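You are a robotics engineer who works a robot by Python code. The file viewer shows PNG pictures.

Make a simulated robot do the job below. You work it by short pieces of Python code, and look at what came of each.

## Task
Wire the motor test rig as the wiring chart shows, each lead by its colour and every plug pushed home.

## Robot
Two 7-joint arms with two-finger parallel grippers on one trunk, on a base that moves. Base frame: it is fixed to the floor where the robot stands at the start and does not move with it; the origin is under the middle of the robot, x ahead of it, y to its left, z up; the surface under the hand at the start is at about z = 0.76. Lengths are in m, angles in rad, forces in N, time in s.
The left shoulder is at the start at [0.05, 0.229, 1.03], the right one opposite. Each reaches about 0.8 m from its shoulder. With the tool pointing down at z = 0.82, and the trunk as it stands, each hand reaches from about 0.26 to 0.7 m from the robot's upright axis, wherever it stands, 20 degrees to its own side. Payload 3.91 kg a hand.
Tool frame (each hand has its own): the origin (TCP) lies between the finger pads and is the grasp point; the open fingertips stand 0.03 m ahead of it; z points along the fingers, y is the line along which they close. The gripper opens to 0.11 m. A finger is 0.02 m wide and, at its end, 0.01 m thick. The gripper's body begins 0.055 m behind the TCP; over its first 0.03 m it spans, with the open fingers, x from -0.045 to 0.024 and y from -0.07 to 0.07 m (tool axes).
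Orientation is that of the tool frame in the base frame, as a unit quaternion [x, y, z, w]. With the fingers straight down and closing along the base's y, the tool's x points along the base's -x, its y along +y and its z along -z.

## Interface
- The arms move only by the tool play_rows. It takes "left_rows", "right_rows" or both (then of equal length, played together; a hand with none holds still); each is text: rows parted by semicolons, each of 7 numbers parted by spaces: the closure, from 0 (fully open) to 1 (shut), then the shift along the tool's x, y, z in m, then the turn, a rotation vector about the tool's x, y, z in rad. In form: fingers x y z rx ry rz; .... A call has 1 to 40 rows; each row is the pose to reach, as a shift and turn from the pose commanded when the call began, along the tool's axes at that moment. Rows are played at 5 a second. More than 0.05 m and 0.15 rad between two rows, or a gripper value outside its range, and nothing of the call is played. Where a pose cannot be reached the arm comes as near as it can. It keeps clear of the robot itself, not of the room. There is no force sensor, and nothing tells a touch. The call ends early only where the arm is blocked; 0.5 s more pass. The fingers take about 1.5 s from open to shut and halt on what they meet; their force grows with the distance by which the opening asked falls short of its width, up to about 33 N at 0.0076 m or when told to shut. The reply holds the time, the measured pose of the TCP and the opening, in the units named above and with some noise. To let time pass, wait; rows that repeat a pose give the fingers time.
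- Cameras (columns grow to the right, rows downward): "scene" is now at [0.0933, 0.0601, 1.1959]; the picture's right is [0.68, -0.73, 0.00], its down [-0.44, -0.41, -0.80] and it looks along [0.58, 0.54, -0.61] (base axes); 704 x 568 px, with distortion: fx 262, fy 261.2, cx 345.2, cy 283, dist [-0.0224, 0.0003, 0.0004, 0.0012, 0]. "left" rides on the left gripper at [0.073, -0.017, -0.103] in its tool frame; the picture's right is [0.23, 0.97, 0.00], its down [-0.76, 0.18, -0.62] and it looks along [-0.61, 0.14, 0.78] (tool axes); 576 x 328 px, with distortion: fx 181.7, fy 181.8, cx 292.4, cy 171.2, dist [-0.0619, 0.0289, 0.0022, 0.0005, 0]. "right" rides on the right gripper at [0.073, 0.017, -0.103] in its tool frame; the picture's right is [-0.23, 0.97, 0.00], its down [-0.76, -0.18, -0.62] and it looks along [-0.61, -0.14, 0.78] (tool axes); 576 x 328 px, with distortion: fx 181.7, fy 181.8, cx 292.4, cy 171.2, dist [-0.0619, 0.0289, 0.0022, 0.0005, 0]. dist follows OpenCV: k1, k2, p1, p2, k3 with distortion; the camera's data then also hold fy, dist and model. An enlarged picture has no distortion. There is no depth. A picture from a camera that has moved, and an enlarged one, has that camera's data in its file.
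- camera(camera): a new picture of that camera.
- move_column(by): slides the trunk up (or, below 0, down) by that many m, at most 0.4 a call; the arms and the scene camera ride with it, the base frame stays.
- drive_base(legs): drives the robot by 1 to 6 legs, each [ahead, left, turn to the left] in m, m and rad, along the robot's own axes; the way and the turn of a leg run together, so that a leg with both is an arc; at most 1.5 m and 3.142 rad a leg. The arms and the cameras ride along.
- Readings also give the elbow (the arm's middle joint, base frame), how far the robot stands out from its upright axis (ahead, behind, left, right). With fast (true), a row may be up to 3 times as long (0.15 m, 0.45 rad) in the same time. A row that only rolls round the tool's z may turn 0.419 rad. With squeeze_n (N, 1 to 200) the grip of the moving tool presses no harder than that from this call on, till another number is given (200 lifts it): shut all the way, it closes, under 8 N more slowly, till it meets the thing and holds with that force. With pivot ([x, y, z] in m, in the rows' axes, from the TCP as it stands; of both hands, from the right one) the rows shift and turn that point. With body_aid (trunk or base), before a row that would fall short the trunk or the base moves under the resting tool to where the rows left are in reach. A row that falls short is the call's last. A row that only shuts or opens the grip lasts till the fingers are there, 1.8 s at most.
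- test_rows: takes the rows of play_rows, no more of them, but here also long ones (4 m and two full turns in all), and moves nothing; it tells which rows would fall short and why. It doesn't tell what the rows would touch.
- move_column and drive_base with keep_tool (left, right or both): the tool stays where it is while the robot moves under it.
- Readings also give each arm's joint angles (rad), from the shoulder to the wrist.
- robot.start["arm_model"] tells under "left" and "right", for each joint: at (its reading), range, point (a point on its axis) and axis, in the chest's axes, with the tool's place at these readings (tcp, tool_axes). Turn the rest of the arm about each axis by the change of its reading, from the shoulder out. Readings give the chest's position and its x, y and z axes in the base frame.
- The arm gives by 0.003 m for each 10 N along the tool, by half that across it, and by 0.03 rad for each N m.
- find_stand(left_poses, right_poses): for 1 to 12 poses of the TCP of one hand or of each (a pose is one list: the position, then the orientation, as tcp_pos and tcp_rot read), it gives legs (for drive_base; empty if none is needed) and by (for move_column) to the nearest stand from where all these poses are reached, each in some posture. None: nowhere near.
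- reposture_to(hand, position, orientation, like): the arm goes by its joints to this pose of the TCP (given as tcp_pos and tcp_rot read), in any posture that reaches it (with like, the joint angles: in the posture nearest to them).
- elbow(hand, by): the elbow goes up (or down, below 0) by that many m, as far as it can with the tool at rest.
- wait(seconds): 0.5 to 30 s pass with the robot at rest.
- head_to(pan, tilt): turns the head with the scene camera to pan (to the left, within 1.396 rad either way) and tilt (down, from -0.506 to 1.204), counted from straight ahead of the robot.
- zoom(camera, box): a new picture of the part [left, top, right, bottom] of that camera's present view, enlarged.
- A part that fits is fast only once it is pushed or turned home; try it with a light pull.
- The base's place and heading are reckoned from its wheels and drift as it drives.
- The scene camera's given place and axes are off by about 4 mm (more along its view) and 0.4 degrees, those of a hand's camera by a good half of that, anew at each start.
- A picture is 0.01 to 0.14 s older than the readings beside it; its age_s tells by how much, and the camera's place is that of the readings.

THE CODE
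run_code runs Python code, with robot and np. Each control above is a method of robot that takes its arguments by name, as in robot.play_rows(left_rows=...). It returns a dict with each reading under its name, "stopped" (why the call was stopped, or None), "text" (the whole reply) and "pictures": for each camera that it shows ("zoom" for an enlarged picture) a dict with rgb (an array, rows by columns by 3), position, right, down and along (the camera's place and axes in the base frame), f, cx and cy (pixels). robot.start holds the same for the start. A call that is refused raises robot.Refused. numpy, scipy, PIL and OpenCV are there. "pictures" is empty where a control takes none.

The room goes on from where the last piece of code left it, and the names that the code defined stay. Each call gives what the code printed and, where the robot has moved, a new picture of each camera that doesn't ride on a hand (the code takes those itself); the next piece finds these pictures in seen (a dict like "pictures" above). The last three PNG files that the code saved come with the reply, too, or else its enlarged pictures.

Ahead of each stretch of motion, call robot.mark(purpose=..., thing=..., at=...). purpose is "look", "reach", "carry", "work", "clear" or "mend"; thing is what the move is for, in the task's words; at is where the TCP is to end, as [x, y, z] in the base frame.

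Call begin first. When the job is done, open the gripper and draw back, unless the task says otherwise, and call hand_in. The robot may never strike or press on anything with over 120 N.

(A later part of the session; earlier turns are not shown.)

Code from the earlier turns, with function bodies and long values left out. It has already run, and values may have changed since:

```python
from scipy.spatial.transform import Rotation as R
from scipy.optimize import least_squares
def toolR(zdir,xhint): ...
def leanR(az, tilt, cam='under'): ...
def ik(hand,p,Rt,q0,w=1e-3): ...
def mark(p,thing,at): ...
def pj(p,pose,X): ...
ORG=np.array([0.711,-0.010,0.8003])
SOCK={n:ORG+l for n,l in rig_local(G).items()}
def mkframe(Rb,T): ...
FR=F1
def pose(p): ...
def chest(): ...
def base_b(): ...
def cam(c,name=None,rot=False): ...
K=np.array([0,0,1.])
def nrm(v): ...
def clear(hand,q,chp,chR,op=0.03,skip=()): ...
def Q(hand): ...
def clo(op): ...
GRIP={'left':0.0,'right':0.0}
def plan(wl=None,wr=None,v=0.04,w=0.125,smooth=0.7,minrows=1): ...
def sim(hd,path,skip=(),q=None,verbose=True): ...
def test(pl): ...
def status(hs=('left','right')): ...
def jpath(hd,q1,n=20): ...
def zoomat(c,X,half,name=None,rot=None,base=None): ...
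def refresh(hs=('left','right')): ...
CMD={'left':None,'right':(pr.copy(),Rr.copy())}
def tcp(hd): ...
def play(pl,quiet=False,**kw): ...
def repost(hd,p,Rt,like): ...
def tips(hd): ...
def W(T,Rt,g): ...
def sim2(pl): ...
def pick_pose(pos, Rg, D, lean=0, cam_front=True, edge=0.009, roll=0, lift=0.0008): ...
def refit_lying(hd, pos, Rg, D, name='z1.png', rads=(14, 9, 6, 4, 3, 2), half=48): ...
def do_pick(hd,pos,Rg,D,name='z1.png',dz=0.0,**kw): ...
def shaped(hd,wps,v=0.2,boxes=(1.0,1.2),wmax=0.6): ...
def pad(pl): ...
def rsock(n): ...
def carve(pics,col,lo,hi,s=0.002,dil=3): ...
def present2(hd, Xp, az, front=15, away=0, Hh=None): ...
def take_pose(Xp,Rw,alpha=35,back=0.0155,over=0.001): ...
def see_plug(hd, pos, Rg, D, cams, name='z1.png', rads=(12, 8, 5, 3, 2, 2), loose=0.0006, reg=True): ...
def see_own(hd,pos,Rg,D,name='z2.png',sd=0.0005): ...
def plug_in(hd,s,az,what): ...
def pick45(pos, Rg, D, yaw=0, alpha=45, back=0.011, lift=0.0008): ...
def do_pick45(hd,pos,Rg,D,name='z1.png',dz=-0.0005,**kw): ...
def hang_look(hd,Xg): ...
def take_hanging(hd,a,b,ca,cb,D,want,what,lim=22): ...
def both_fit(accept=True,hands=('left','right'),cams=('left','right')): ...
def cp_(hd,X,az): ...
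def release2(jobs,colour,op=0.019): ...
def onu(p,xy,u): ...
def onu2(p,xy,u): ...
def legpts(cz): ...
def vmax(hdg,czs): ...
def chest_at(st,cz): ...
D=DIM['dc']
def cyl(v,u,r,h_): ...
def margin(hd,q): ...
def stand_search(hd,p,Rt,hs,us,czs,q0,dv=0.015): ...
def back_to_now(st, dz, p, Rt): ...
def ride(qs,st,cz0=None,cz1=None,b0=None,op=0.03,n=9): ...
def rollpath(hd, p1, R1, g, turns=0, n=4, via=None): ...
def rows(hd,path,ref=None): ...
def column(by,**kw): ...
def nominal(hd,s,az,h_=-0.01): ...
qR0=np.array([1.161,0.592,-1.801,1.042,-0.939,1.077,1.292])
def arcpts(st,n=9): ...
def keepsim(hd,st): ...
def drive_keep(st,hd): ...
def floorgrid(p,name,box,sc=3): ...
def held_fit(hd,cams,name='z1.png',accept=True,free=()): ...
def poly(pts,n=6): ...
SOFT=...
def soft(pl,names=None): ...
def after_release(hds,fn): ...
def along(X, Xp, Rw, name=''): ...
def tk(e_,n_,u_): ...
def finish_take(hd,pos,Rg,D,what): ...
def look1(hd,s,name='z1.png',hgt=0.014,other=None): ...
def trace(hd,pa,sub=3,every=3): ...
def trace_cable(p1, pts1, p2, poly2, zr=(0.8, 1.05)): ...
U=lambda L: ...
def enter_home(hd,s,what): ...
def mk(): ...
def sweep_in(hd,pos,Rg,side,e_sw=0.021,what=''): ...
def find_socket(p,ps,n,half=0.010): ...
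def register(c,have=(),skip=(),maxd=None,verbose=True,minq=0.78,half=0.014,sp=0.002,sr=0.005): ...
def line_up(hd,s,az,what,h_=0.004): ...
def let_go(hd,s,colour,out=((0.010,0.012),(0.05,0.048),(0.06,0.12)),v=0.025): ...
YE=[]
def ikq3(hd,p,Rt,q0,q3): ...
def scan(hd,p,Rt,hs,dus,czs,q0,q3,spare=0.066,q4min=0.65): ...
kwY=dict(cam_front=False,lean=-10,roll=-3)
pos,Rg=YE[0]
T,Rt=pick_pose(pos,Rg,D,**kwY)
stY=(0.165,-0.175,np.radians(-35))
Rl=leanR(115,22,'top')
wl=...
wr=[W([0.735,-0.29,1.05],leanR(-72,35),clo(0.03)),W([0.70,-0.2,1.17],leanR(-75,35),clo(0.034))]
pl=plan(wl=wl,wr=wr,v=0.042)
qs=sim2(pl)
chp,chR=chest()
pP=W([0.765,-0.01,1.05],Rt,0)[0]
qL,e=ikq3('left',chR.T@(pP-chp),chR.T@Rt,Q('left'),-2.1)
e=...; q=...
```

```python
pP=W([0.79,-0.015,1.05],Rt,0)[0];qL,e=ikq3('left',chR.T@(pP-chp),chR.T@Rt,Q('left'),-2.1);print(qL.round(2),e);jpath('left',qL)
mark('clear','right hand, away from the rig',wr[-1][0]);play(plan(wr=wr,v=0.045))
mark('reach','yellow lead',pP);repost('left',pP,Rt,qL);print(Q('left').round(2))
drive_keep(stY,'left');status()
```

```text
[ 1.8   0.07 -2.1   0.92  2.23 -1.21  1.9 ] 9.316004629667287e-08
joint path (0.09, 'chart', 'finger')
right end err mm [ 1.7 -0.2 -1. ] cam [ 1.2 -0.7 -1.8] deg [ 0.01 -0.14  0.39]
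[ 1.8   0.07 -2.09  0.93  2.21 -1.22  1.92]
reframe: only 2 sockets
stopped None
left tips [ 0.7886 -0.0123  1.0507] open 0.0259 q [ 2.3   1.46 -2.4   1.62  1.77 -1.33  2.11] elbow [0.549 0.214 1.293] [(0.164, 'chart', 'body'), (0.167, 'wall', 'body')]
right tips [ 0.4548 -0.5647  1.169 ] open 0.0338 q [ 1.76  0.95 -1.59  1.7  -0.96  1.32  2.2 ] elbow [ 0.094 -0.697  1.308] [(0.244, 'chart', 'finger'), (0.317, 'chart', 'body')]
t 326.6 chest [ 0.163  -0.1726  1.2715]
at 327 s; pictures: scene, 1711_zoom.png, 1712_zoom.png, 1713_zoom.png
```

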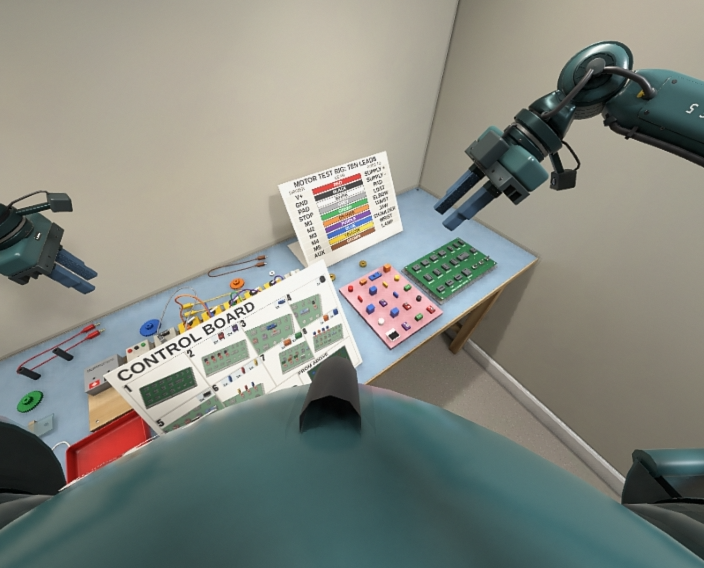

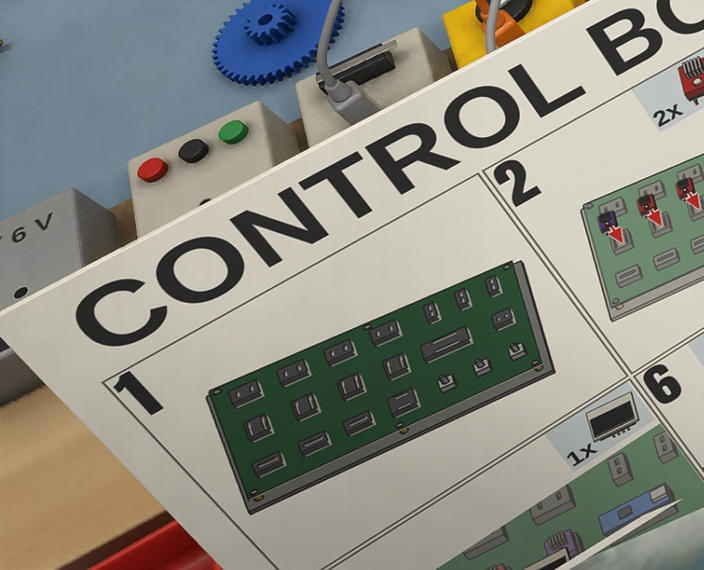

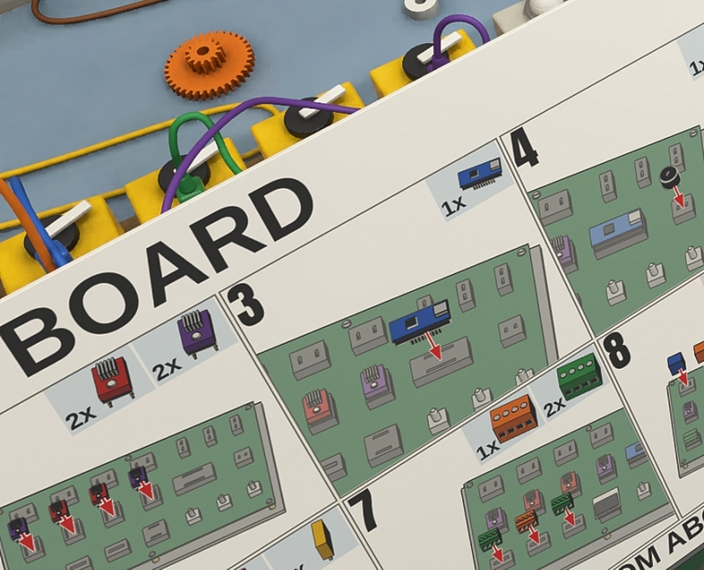

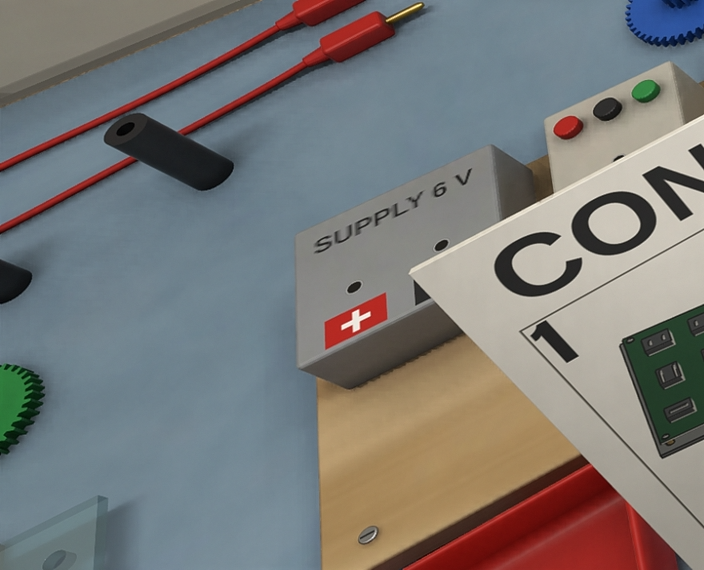

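```python
def reframe(verbose=True,cams=('scene','left','right')):
    global FR
    L=[]
    for c_ in cams:
        ps0=pose(cam(c_));ps,obs=register(c_,verbose=False,half=0.02,sp=0.01,sr=0.015)
        L+=[(ps0,)+o_ for o_ in obs]
        if len(L)>=5: break
    if len(L)<3: print('reframe: only',len(L),'sockets');return
    def f(x):
        Rz=R.from_euler('z',x[2]).as_matrix()
        return np.r_[np.ravel([(pj(p,(Rz@(ps0[0]-ORG)+ORG+np.array([x[0],x[1],0]),Rz@ps0[1]),SOCK[n])-uv)/p['f']*np.linalg.norm(ps0[0]-SOCK[n])/0.0007 for ps0,p,n,uv,q in L]),x[2]/0.015]
    s=least_squares(f,np.zeros(3),loss='soft_l1',x_scale=0.001);x=s.x;Rz=R.from_euler('z',x[2]).as_matrix();t=ORG+np.array([x[0],x[1],0])-Rz@ORG
    FR=mkframe(Rz@FR.R,Rz@FR.T+t)
    for hd in CMD: CMD[hd]=(Rz@CMD[hd][0]+t,Rz@CMD[hd][1])
    refresh()
    if verbose: print('reframe',(x[:2]*1000).round(1),'mm',np.degrees(x[2]).round(2),'deg from',[l[2] for l in L],'worst %.1f mm'%(np.abs(s.fun[:-1]).max()*0.7),'base',base_b())
reframe()
pos,Rg=refit_lying('left',*YE[0],D,name='z1.png',rads=(20,14,9,6,4,3,2))
cam('left','z2.png',True);
```

```text
reframe [ 0.4 -4.3] mm 0.05 deg from ['S+', 'S-', 'V+', 'GND', 'dPAD', 'S+', 'S-', 'PAD'] worst 1.4 mm base [ 0.1631 -0.1789 -0.6006]
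moved mm [ 0.1 -0.1 -0. ] dir [0.202 0.979 0.   ] support 0.83 height by size -6.3
at 327 s; pictures: z1.png, z2.png
```

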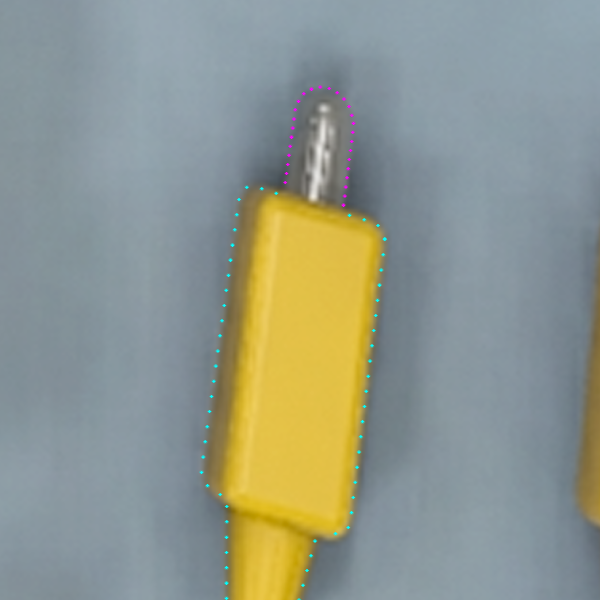

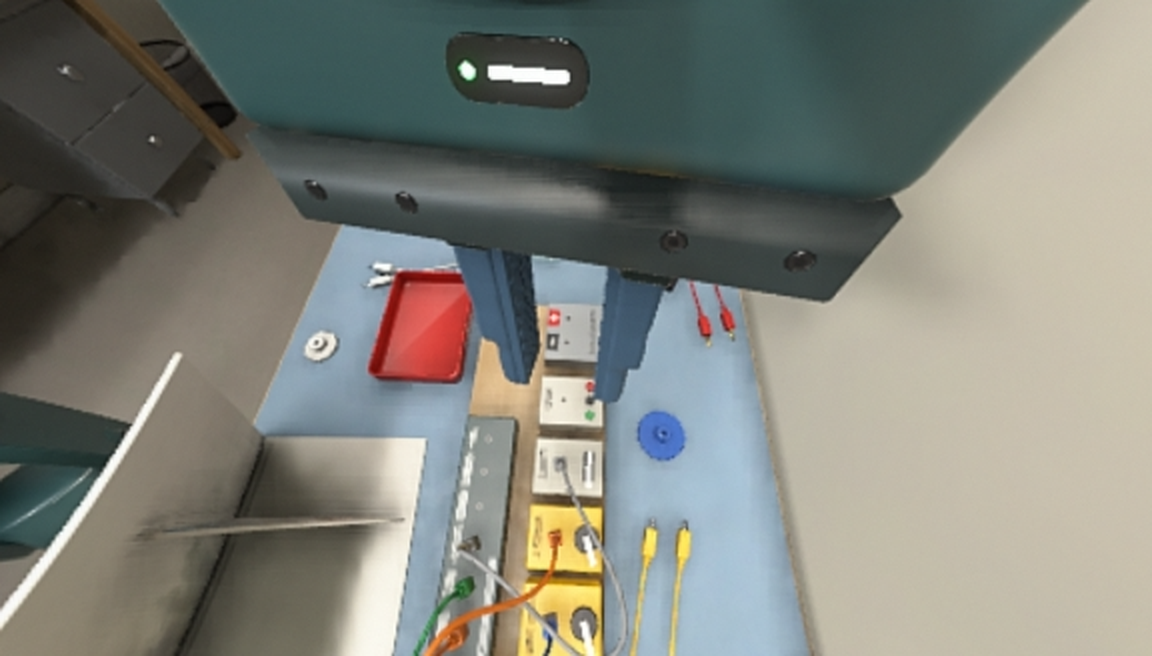

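```python
T,Rt=pick_pose(pos,Rg,D,**kwY);dzc=0.095
pl=plan(wl=[W(T+[-0.005,0.005,0.21],Rt,clo(0.026)),W(T+K*(dzc+0.03),Rt,clo(0.026))],v=0.04);qs=sim2(pl);test(pl);soft(pl)
b_=base_b();ride({'left':qs['left'][-1],'right':Q('right')},b_,cz1=chest()[0][2]-dzc,op=0.026,n=2)
mark('reach','yellow lead, first plug',T+K*0.06);play(pl);status(['left'])
```

```text
left 8 rows; ikerr 0.0000 q end [ 1.52  0.88 -2.23  0.84  2.25 -0.96  1.7 ] elbow [0.637 0.051 1.248] [((0.068, 7), ('wall', 'body')), ((0.08, 7), ('knobs', 'finger')), ((0.092, 7), ('devices', 'finger')), ((0.095, 7), ('wall', 'wrist'))]
hands apart (0.47, 0, 'left', 'upper') grip distance [0.66 0.67 0.67 0.68 0.69 0.7  0.71 0.71] max 0.711
test: every row is in reach
left arch (0.076, 7, 'body') end (0.076, 7, 'body')
left grey (0.034, 7, 'finger') end (0.034, 7, 'finger')
left ride [((0.029, 5), ('knobs', 'finger')), ((0.035, 5), ('devices', 'finger')), ((0.05, 5), ('knobs', 'body'))]
right ride [((0.202, 5), ('chart', 'finger')), ((0.255, 5), ('chart', 'body')), ((0.296, 5), ('chart', 'wrist'))]
legs spare 0.027
left end err mm [ 0.5  1.3 -0.9] cam [ 0.1  1.4 -0.9] deg [ 0.25  0.06 -0.02]
left tips [ 0.8856 -0.0858  0.8875] open 0.0259 q [ 1.41  0.91 -2.    0.83  2.08 -1.01  1.74] elbow [0.634 0.058 1.233] [(0.068, 'wall', 'body'), (0.08, 'knobs', 'finger')]
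t 328.5 chest [ 0.1642 -0.1769  1.2752]
at 328 s; pictures: scene
```

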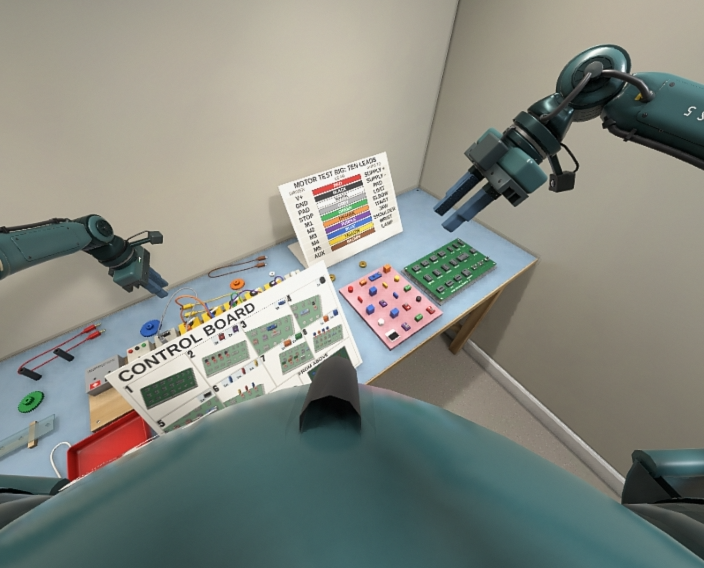

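```python
ride({'left':Q('left')},base_b(),cz1=chest()[0][2]-0.1,op=0.026,n=2)
column(-0.1);status(['left'])
pos,Rg=refit_lying('left',pos,Rg,D,name='z1.png')
cam('left','z2.png',True)
T,Rt=pick_pose(pos,Rg,D,**kwY);print(T,tips('left'));pl=plan(wl=[W(T,Rt,GRIP['left'])],v=0.01);sim('left',pl['left']);test(pl)
```

```text
left ride [((0.027, 5), ('knobs', 'finger')), ((0.032, 5), ('devices', 'finger')), ((0.045, 5), ('knobs', 'body'))]
legs spare 0.027
column None  chest [ 0.1633 -0.1774  1.1728]
left tips [ 0.8853 -0.085   0.7872] open 0.0259 q [ 1.44  0.9  -2.07  0.84  2.12 -1.    1.74] elbow [0.636 0.058 1.14 ] [(0.025, 'knobs', 'finger'), (0.03, 'devices', 'finger')]
t 330.2 chest [ 0.1633 -0.1774  1.1728]
moved mm [-0.3  0.7 -0. ] dir [0.198 0.98  0.   ] support 0.82 height by size -0.6
[ 0.8853 -0.0852  0.7625] [ 0.8853 -0.085   0.7872]
left 5 rows; ikerr 0.0000 q end [ 1.37  0.86 -2.05  0.76  2.16 -0.97  1.69] elbow [0.634 0.048 1.121] [((0.02, 4), ('knobs', 'body')), ((0.022, 2), ('devices', 'finger')), ((0.025, 0), ('knobs', 'finger')), ((0.035, 4), ('devices', 'body'))]
test: every row is in reach
at 330 s; pictures: scene, z1.png, z2.png
```

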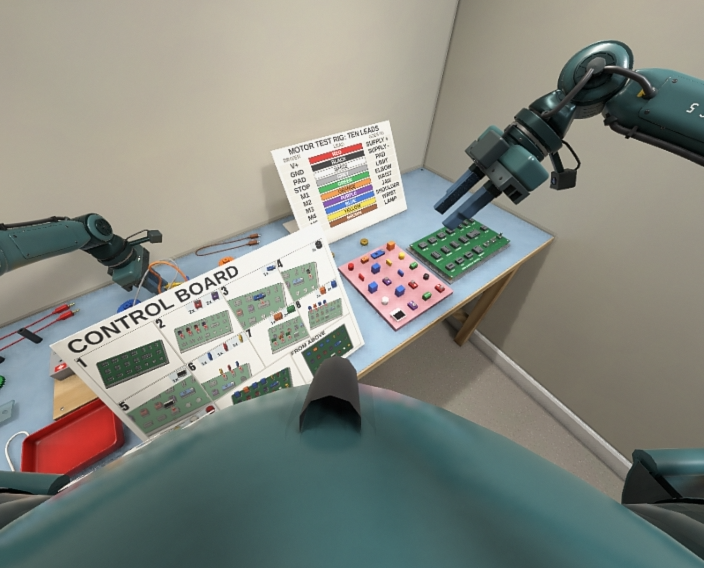

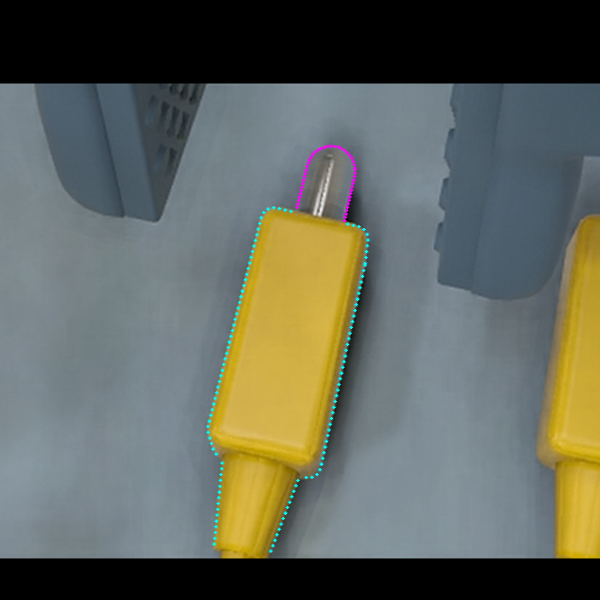

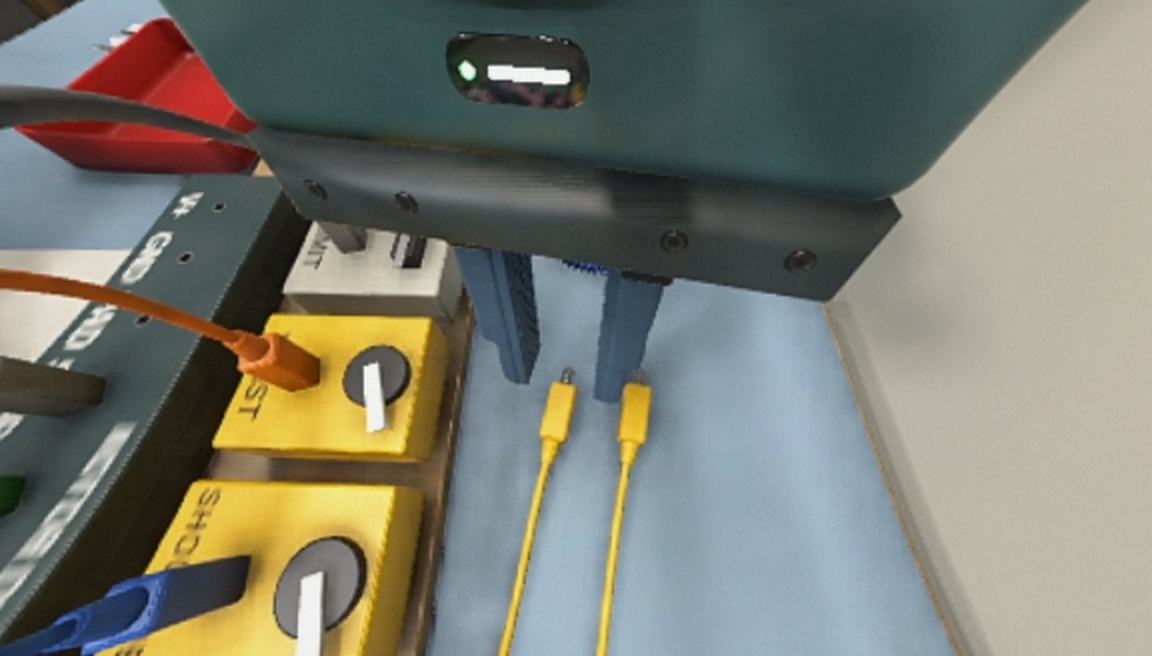

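```python
do_pick('left',pos,Rg,D,dz=0.0004,**kwY);status(['left'])
```

```text
left end err mm [-0.  -0.4  0.2] cam [ 0.5 -0.7  0.9] deg [-0.02  0.07 -0.19]
left held: front [ 1.15 -0.14 26.99] alpha -100.0 side -0.8 support 0.85 open 0.0108
left tips [ 0.8853 -0.0852  0.7629] open 0.0108 q [ 1.37  0.87 -2.04  0.77  2.14 -0.97  1.7 ] elbow [0.631 0.05  1.123] [(0.021, 'knobs', 'body'), (0.028, 'devices', 'finger')]
t 332.2 chest [ 0.1634 -0.1774  1.1728]
at 332 s; pictures: scene, z1.png
```

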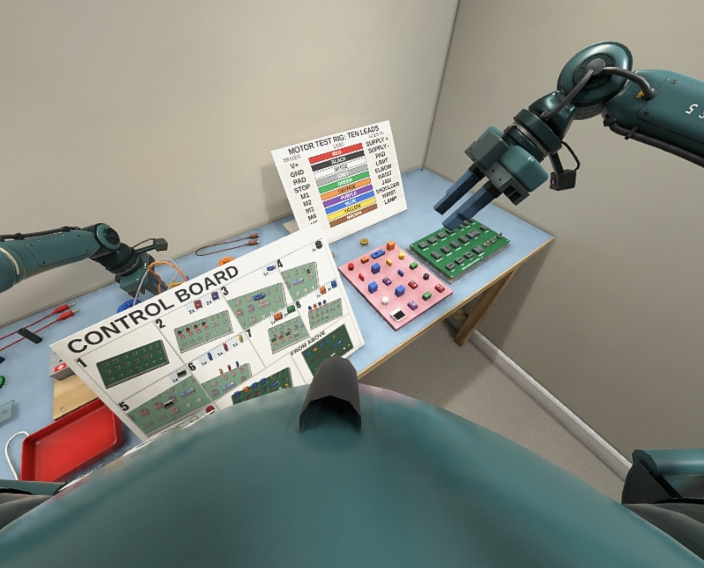

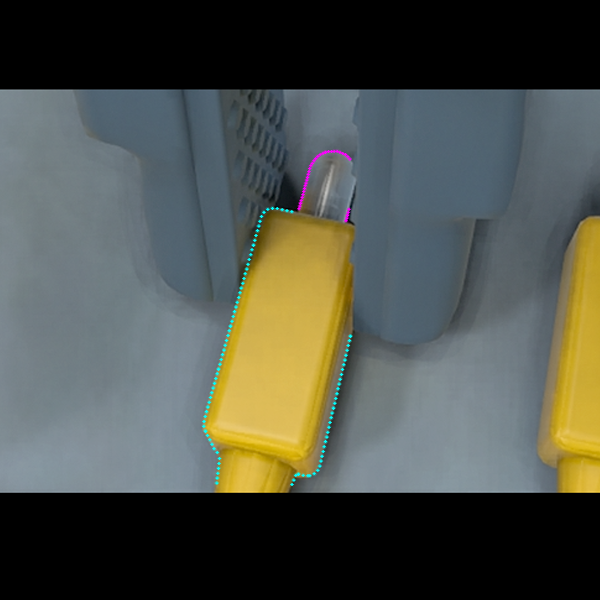

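```python
for st in((0.237,-0.15,0),(0.237,-0.2,0),(0.226,-0.19,5),(0.237,-0.25,0)):
    st=(st[0],st[1],np.radians(st[2]));chp,chR=chest_at(st,1.27);print(np.round(st,3),'spare',round(vmax(st[2],[1.27])-st[0],3))
    for s,az in(('M5',-70),('M5',-85),('WRIST',-80),('WRIST',-100),('AUX',-85),('LAMP',-110)):
        p_,R_=nominal('right',s,az);q,e=ikq3('right',chR.T@(p_-chp),chR.T@R_,qR0,-1.72);print('  ',s,az,q.round(2),round(e,4),[c_ for c_ in clear('right',q,chp,chR,0.012) if c_[1] in('chart','wchart')][:2])
```

```text
[ 0.237 -0.15   0.   ] spare 0.07
   M5 -70 [ 1.11  0.54 -1.72  1.1  -1.06  0.99  1.48] 0.0 [(0.018, 'chart', 'fore'), (0.032, 'chart', 'elb')]
   M5 -85 [ 1.09  0.64 -1.72  1.28 -1.15  0.78  1.78] 0.0 [(0.007, 'chart', 'fore'), (0.049, 'chart', 'elb')]
   WRIST -80 [ 1.13  0.38 -1.72  0.67 -0.89  1.07  1.37] 0.0 [(0.024, 'chart', 'elb'), (0.036, 'chart', 'fore')]
   WRIST -100 [ 1.11  0.56 -1.72  1.02 -1.03  0.74  1.83] 0.0 [(0.031, 'chart', 'fore'), (0.042, 'chart', 'elb')]
   AUX -85 [ 1.09  0.7  -1.72  1.27 -1.09  0.81  1.69] 0.0 [(0.02, 'chart', 'fore'), (0.062, 'chart', 'wrist')]
   LAMP -110 [ 1.1   0.77 -1.72  0.99 -0.85  0.76  1.67] 0.0 [(0.052, 'wchart', 'body'), (0.078, 'wchart', 'finger')]
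[ 0.237 -0.2    0.   ] spare 0.07
   M5 -70 [ 1.11  0.45 -1.72  1.09 -1.1   0.95  1.57] 0.0 [(0.025, 'chart', 'fore'), (0.039, 'chart', 'elb')]
   M5 -85 [ 1.09  0.54 -1.72  1.27 -1.22  0.75  1.91] 0.0 [(0.014, 'chart', 'fore'), (0.056, 'chart', 'elb')]
   WRIST -80 [ 1.13  0.3  -1.72  0.68 -0.93  1.02  1.46] 0.0 [(0.033, 'chart', 'elb'), (0.044, 'chart', 'fore')]
   WRIST -100 [ 1.11  0.47 -1.72  1.03 -1.11  0.7   1.96] 0.0 [(0.04, 'chart', 'fore'), (0.052, 'chart', 'elb')]
   AUX -85 [ 1.09  0.61 -1.72  1.28 -1.17  0.77  1.83] 0.0 [(0.028, 'chart', 'fore'), (0.062, 'chart', 'wrist')]
   LAMP -110 [ 1.1   0.73 -1.72  1.08 -0.97  0.68  1.84] 0.0 [(0.052, 'wchart', 'body'), (0.078, 'wchart', 'finger')]
[ 0.226 -0.19   0.087] spare 0.069
   M5 -70 [ 1.1   0.58 -1.72  1.15 -1.07  0.93  1.56] 0.0 [(0.029, 'chart', 'fore'), (0.043, 'chart', 'elb')]
   M5 -85 [ 1.08  0.67 -1.72  1.32 -1.19  0.72  1.88] 0.0 [(0.016, 'chart', 'fore'), (0.057, 'chart', 'elb')]
   WRIST -80 [ 1.13  0.45 -1.72  0.77 -0.9   0.99  1.46] 0.0 [(0.039, 'chart', 'elb'), (0.05, 'chart', 'fore')]
   WRIST -100 [ 1.11  0.6  -1.72  1.09 -1.07  0.68  1.94] 0.0 [(0.043, 'chart', 'fore'), (0.055, 'chart', 'elb')]
   AUX -85 [ 1.08  0.73 -1.72  1.32 -1.13  0.74  1.8 ] 0.0 [(0.029, 'chart', 'fore'), (0.062, 'chart', 'wrist')]
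   LAMP -110 [ 1.08  0.85 -1.72  1.11 -0.9   0.67  1.79] 0.0 [(0.052, 'wchart', 'body'), (0.078, 'wchart', 'finger')]
[ 0.237 -0.25   0.   ] spare 0.07
   M5 -70 [ 1.11  0.33 -1.72  1.04 -1.13  0.93  1.65] 0.0 [(0.032, 'chart', 'fore'), (0.046, 'chart', 'elb')]
   M5 -85 [ 1.09  0.43 -1.72  1.23 -1.29  0.73  2.01] 0.0 [(0.02, 'chart', 'fore'), (0.062, 'chart', 'elb')]
   WRIST -80 [ 1.13  0.19 -1.72  0.63 -0.95  1.    1.52] 0.0 [(0.04, 'chart', 'elb'), (0.051, 'chart', 'fore')]
   WRIST -100 [ 1.11  0.36 -1.72  1.   -1.18  0.68  2.07] 0.0 [(0.048, 'chart', 'fore'), (0.061, 'chart', 'elb')]
   AUX -85 [ 1.09  0.5  -1.72  1.26 -1.25  0.74  1.95] 0.0 [(0.035, 'chart', 'fore'), (0.062, 'chart', 'wrist')]
   LAMP -110 [ 1.1   0.66 -1.72  1.14 -1.09  0.63  2.01] 0.0 [(0.052, 'wchart', 'body'), (0.078, 'wchart', 'finger')]
at 332 s; pictures: none, as the robot has not moved
```

```python
mark('carry','yellow lead',[0.92,0.01,1.12])
column(0.097)
Rt=tcp('left')[1];d_=nrm(-Rt[:,0]*[1,1,0])
Rv=toolR(-K,-d_);Rr=R.from_rotvec(-d_*np.radians(25)).as_matrix()@Rv;print(Rr[:,2])
pl=plan(wl=[W([0.905,-0.07,0.96],R.from_matrix([Rt,Rr]).mean().as_matrix(),1),W([0.935,0.0,1.09],Rr,1)],v=0.025);sim('left',pl['left']);test(pl);soft(pl)
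play(pl)
g2=zoomat('scene',[0.92,-0.08,0.92],100,'z2.png');g3=cam('left','z3.png',True)
```

```text
column None  chest [ 0.1643 -0.1769  1.2686]
[ 0.4132 -0.0889 -0.9063]
left 12 rows; ikerr 0.0000 q end [ 2.04  1.28 -2.13  1.3   1.55 -1.1   1.99] elbow [0.583 0.167 1.307] [((0.059, 10), ('wall', 'body')), ((0.068, 0), ('knobs', 'finger')), ((0.078, 0), ('devices', 'finger')), ((0.079, 11), ('wall', 'finger'))]
test: every row is in reach
left arch (0.066, 0, 'body') end (0.226, 11, 'body')
left grey (0.036, 0, 'finger') end (0.222, 11, 'finger')
left end err mm [1.1 2.9 0.8] cam [0.8 0.6 0.8] deg [-0.54 -0.14  0.26]
at 337 s; pictures: scene, z2.png, z3.png
```

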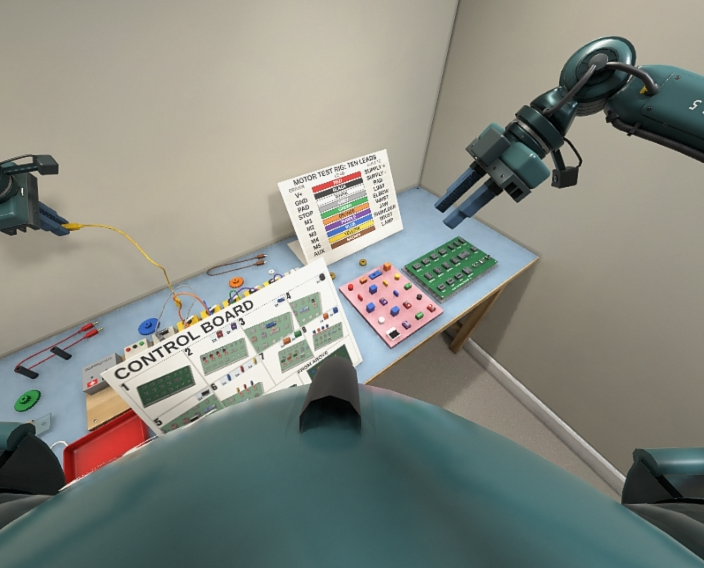

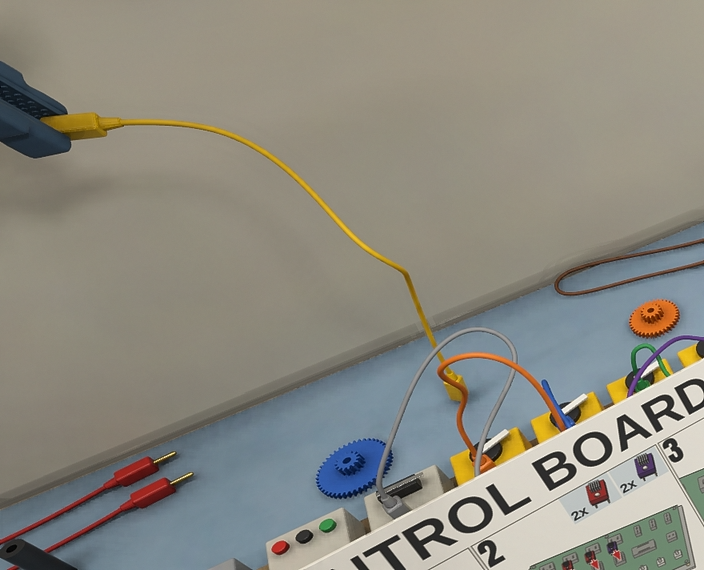

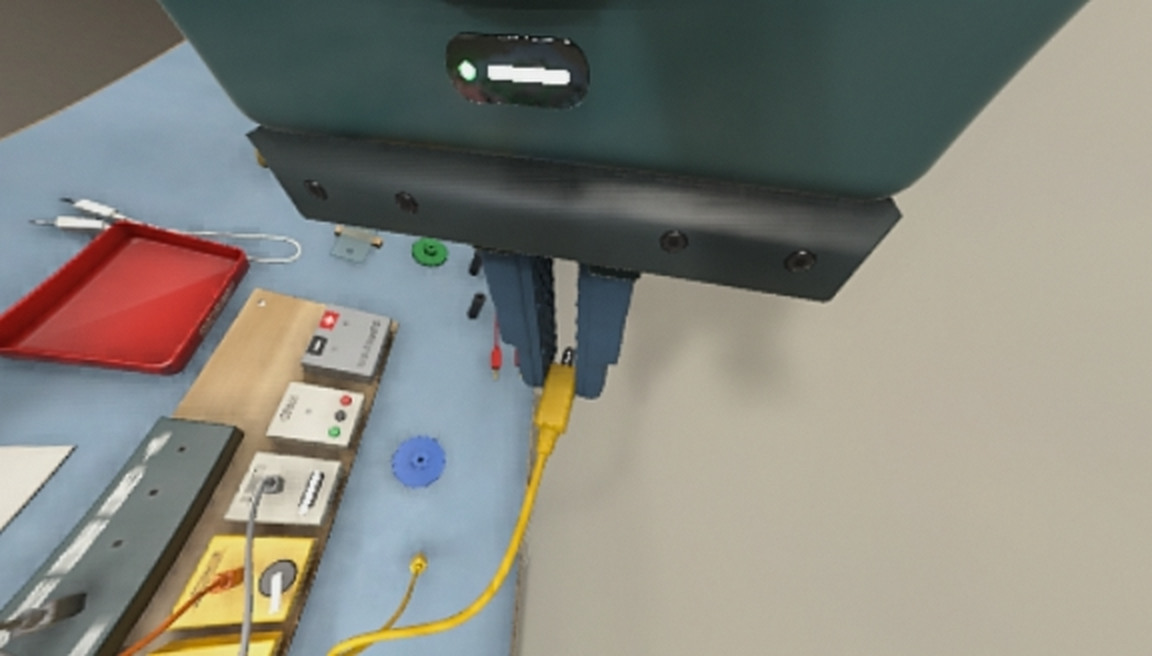

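```python
stR=(0.231,-0.22,np.radians(2))
keepsim('left',stR);ride({'right':Q('right')},stR)
mark('carry','yellow lead to the rig',tcp('left')[0])
drive_keep(stR,'left');status()
g2=zoomat('scene',[0.90,-0.08,0.92],100,'z2.png');g3=zoomat('right',[0.90,-0.08,0.88],100,'z3.png')
```

```text
[ 0.163 -0.179 -0.601] [ 2.03  1.29 -2.1   1.3   1.54 -1.11  1.98] 0.0 (0.059, 'wall', 'body')
[ 0.174 -0.19  -0.473] [ 1.95  1.1  -2.07  1.24  1.62 -1.07  1.97] 0.0 (0.059, 'wall', 'body')
[ 0.187 -0.2   -0.346] [ 1.89  0.93 -2.03  1.17  1.67 -1.04  1.94] 0.0 (0.059, 'wall', 'body')
[ 0.201 -0.209 -0.219] [ 1.83  0.75 -1.99  1.09  1.71 -1.03  1.9 ] 0.0 (0.059, 'wall', 'body')
[ 0.216 -0.215 -0.092] [ 1.79  0.57 -1.95  0.99  1.75 -1.04  1.86] 0.0 (0.059, 'wall', 'body')
[ 0.231 -0.22   0.035] [ 1.76  0.39 -1.92  0.88  1.78 -1.05  1.8 ] 0.0 (0.059, 'wall', 'body')
right ride [((0.136, 6), ('chart', 'finger')), ((0.199, 8), ('chart', 'body')), ((0.214, 8), ('chart', 'cam'))]
legs spare 0.065
reframe [-2.2  6. ] mm 0.15 deg from ['S+', 'S-', 'PAD', 'WRIST', 'LAMP'] worst 0.3 mm base [ 0.2319 -0.2136  0.022 ]
stopped None
left tips [ 0.9377 -0.0021  1.0911] open 0.0108 q [ 1.74  0.39 -1.9   0.86  1.77 -1.05  1.79] elbow [0.563 0.123 1.316] [(0.056, 'wall', 'body'), (0.077, 'wall', 'finger')]
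right tips [ 0.6973 -0.3609  1.165 ] open 0.0338 q [ 1.77  0.95 -1.6   1.7  -0.96  1.31  2.2 ] elbow [ 0.484 -0.682  1.31 ] [(0.148, 'chart', 'finger'), (0.198, 'chart', 'body')]
t 342.9 chest [ 0.2314 -0.2157  1.2708]
at 343 s; pictures: scene, z2.png, z3.png
```

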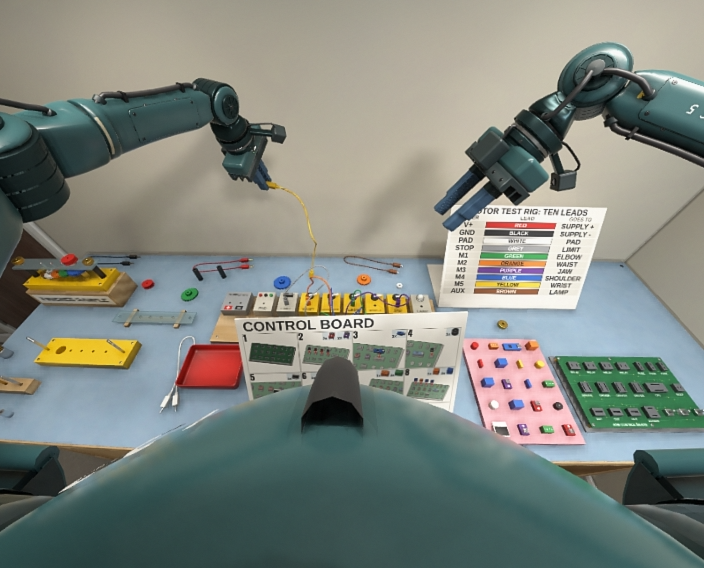

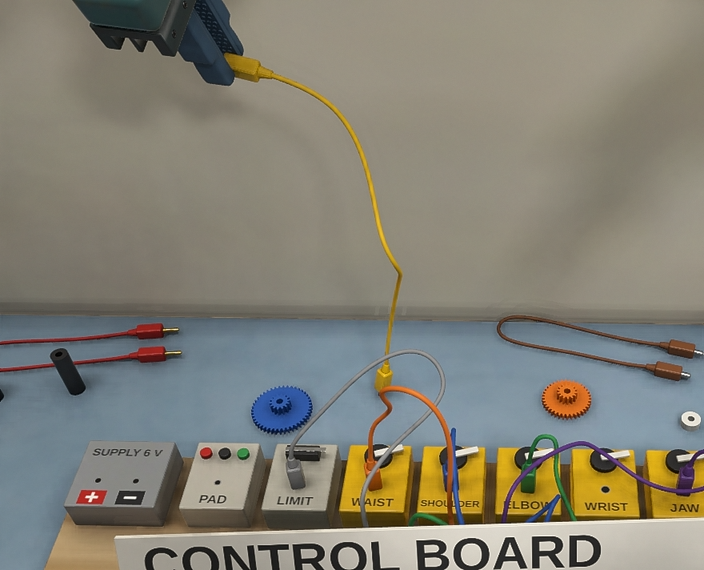

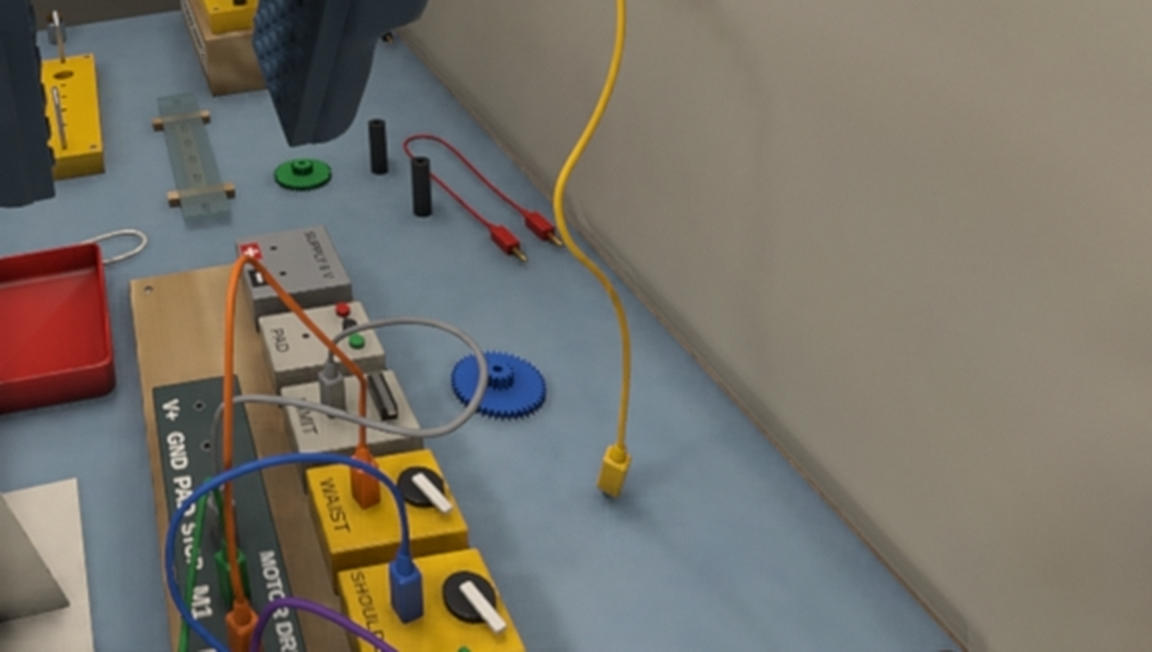

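```python
T0=tips('left');Rt=tcp('left')[1]
pa=shaped('left',[W(T0+[-0.01,0,0.1],Rt,1),W([0.895,0.01,1.29],Rt,1),W([0.775,0.04,1.345],Rt,1)],v=0.2)
pr=plan(wr=[W([0.755,-0.165,1.06],leanR(-80,35),clo(0.034))],v=0.02)['right']
pl=pad({'left':pa,'right':pr});sim2(pl);test(pl);soft({'right':pl['right']},['arch']);trace('left',pa,every=6)
```

```text
left 20 rows; ikerr 0.0000 q end [ 2.31  0.75 -1.8   1.39  1.88 -1.53  1.97] elbow [0.453 0.215 1.429] [((0.056, 0), ('wall', 'body')), ((0.076, 0), ('wall', 'finger')), ((0.106, 0), ('wall', 'wrist')), ((0.122, 0), ('wall', 'cam'))]
right 20 rows; ikerr 0.0000 q end [ 1.57  0.34 -1.67  1.27 -1.06  1.07  2.2 ] elbow [ 0.587 -0.521  1.268] [((0.126, 6), ('chart', 'finger')), ((0.132, 12), ('chart', 'body')), ((0.156, 11), ('chart', 'cam')), ((0.18, 13), ('chart', 'elb'))]
hands apart (0.195, 6, 'left', 'cam') grip distance [0.44 0.4  0.37 0.34 0.32 0.32 0.33 0.35 0.35 0.36] max 0.436
test: every row is in reach
right arch (0.075, 13, 'finger') end (0.075, 19, 'finger')
    [ 1.74  0.39 -1.9   0.86  1.77 -1.05  1.79] 0.0
    [ 1.86  0.42 -1.87  0.91  1.8  -1.17  1.8 ] 0.0
    [ 2.21  0.64 -1.82  1.24  1.86 -1.46  1.91] 0.0
    [ 2.31  0.75 -1.81  1.39  1.88 -1.53  1.97] 0.0
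    [ 2.31  0.75 -1.81  1.39  1.88 -1.53  1.97] 0.0
  max joint step 0.07
at 343 s; pictures: scene
```

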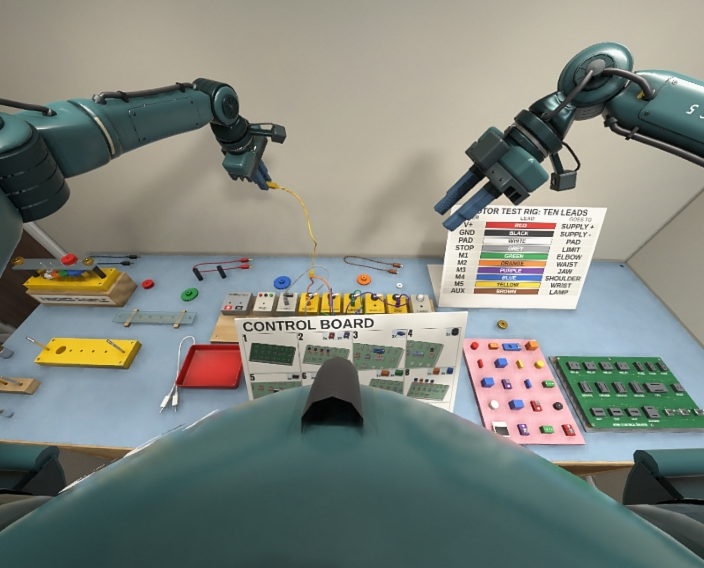

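```python
def hang_clear(pa,off,names=('grey','arch')):
    m=[]
    for i,(p_,R_,g_) in enumerate(pa):
        t_=p_+0.03*R_[:,2]+off;seg=t_+np.linspace(0,0.2,21)[:,None]*K
        m.append((round(float(min(np.linalg.norm(seg[:,None]-SOFT[n][None],axis=2).min() for n in names)),3),i))
    return min(m)
mc=hang_clear(pa,np.array([-0.025,-0.095,-0.355]));print(mc)
if mc[0]>0.02:
    mark('carry','yellow lead',pa[-1][0]);play(pl)
    a,b=hang_look('right',np.array([0.755,-0.06,1.015]))
```

```text
(0.035, 10)
left end err mm [-0.8  2.  -1.1] cam [-0.2  1.8 -0.4] deg [-0.11  0.08  0.14]
right end err mm [-1.3  0.2  1.8] cam [-0.3  0.8  1.3] deg [-0.31  0.24 -0.08]
moves px 0
at 347 s; pictures: scene, z1.png
```

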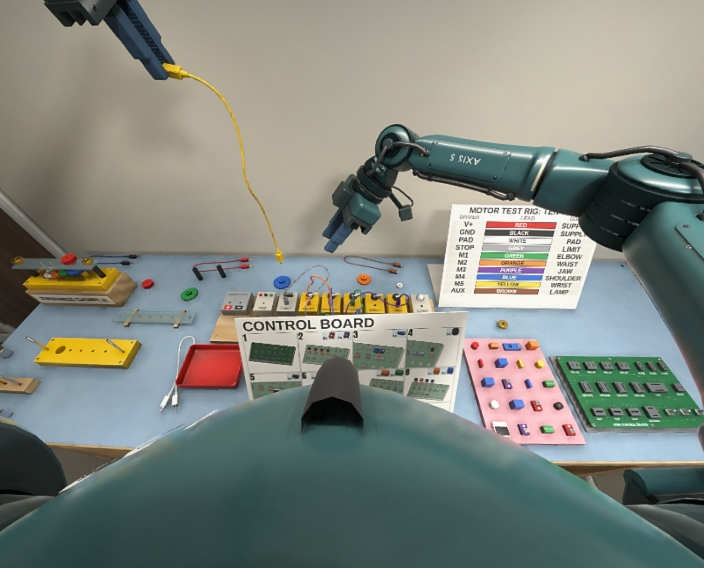

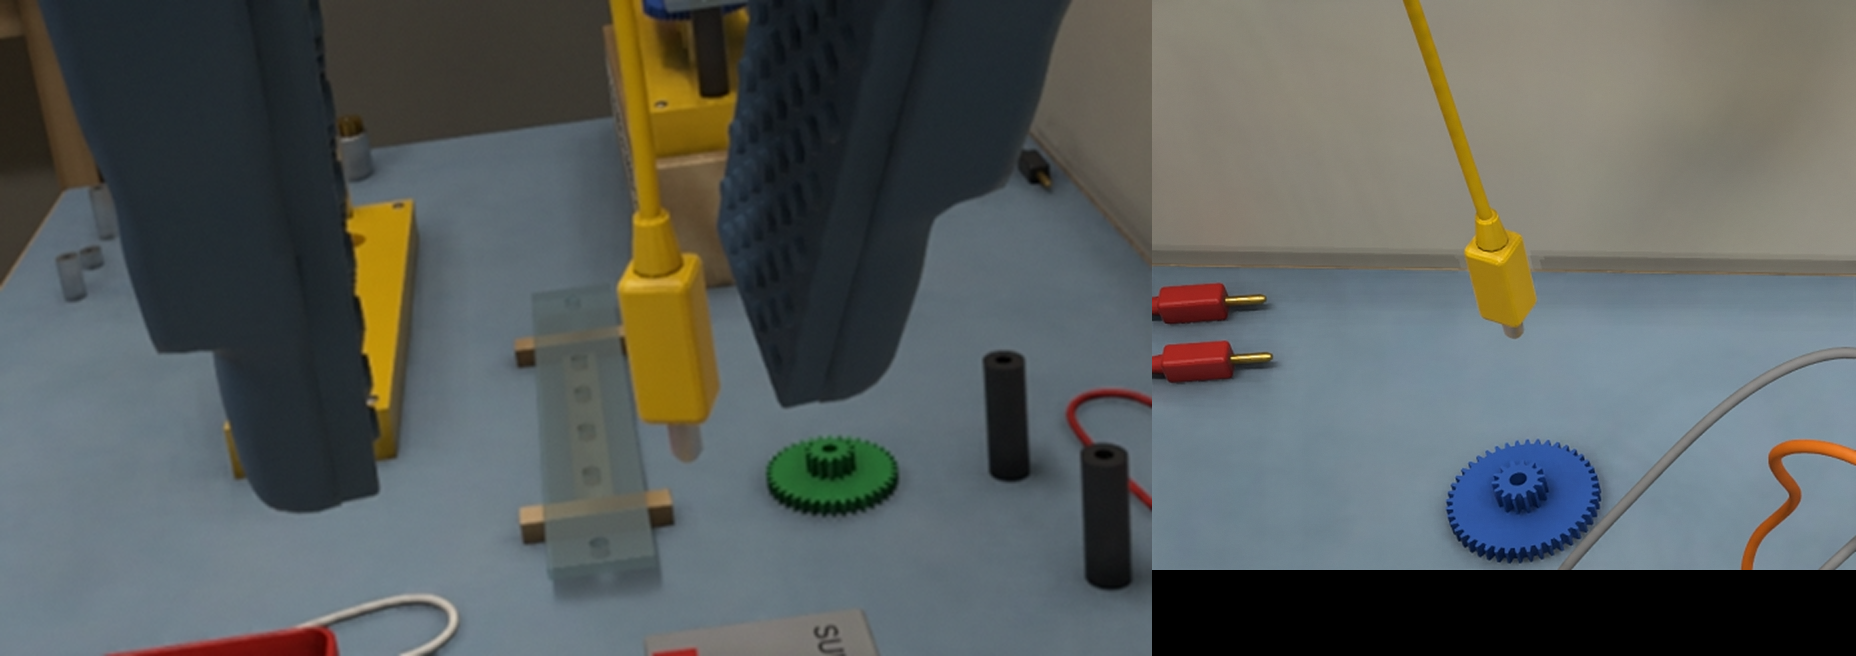

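```python
ok=take_hanging('right',a,b,[(687,462),(651,214)],[(1515,338),(1487,213)],D,-85,'yellow lead',lim=16);print(ok);status()
```

```text
hanging [ 0.7703 -0.0505  0.9928] axis [ 0.04   0.032 -0.999] faces at 76 support 0.70 ray gap mm 1.7
right 8 rows; ikerr 0.0000 q end [ 1.53  0.06 -1.82  1.17 -1.32  0.68  2.77] elbow [ 0.597 -0.435  1.251] [((0.093, 6), ('chart', 'cam')), ((0.095, 5), ('chart', 'body')), ((0.127, 3), ('chart', 'finger')), ((0.131, 7), ('chart', 'wrist'))]
hands apart (0.213, 7, 'right', 'wrist') grip distance [0.35 0.35 0.35 0.35 0.35 0.35 0.35 0.36] max 0.356
test: every row is in reach
right end err mm [-1.2  1.2 -0.1] cam [-0.   0.6 -0.8] deg [-0.14 -0.04  0.06]
expected [ 8.2  0.  38.3] seen [ 8.7  0.5 38.3] alpha 35.6 support 0.87
right held: front [ 8.38  0.18 38.65] alpha 35.0 side 0.4 support 0.71 open 0.0107
True
left tips [0.775 0.04  1.345] open 0.0108 q [ 2.3   0.75 -1.79  1.4   1.88 -1.54  1.97] elbow [0.454 0.218 1.426] [(0.247, 'wall', 'finger'), (0.271, 'wall', 'body')]
right tips [ 0.7697 -0.0492  1.0038] open 0.0107 q [ 1.53  0.05 -1.83  1.17 -1.32  0.68  2.78] elbow [ 0.595 -0.433  1.25 ] [(0.093, 'chart', 'cam'), (0.095, 'chart', 'body')]
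t 349.9 chest [ 0.2319 -0.2145  1.2684]
at 350 s; pictures: scene, z1.png, z2.png, z3.png
```

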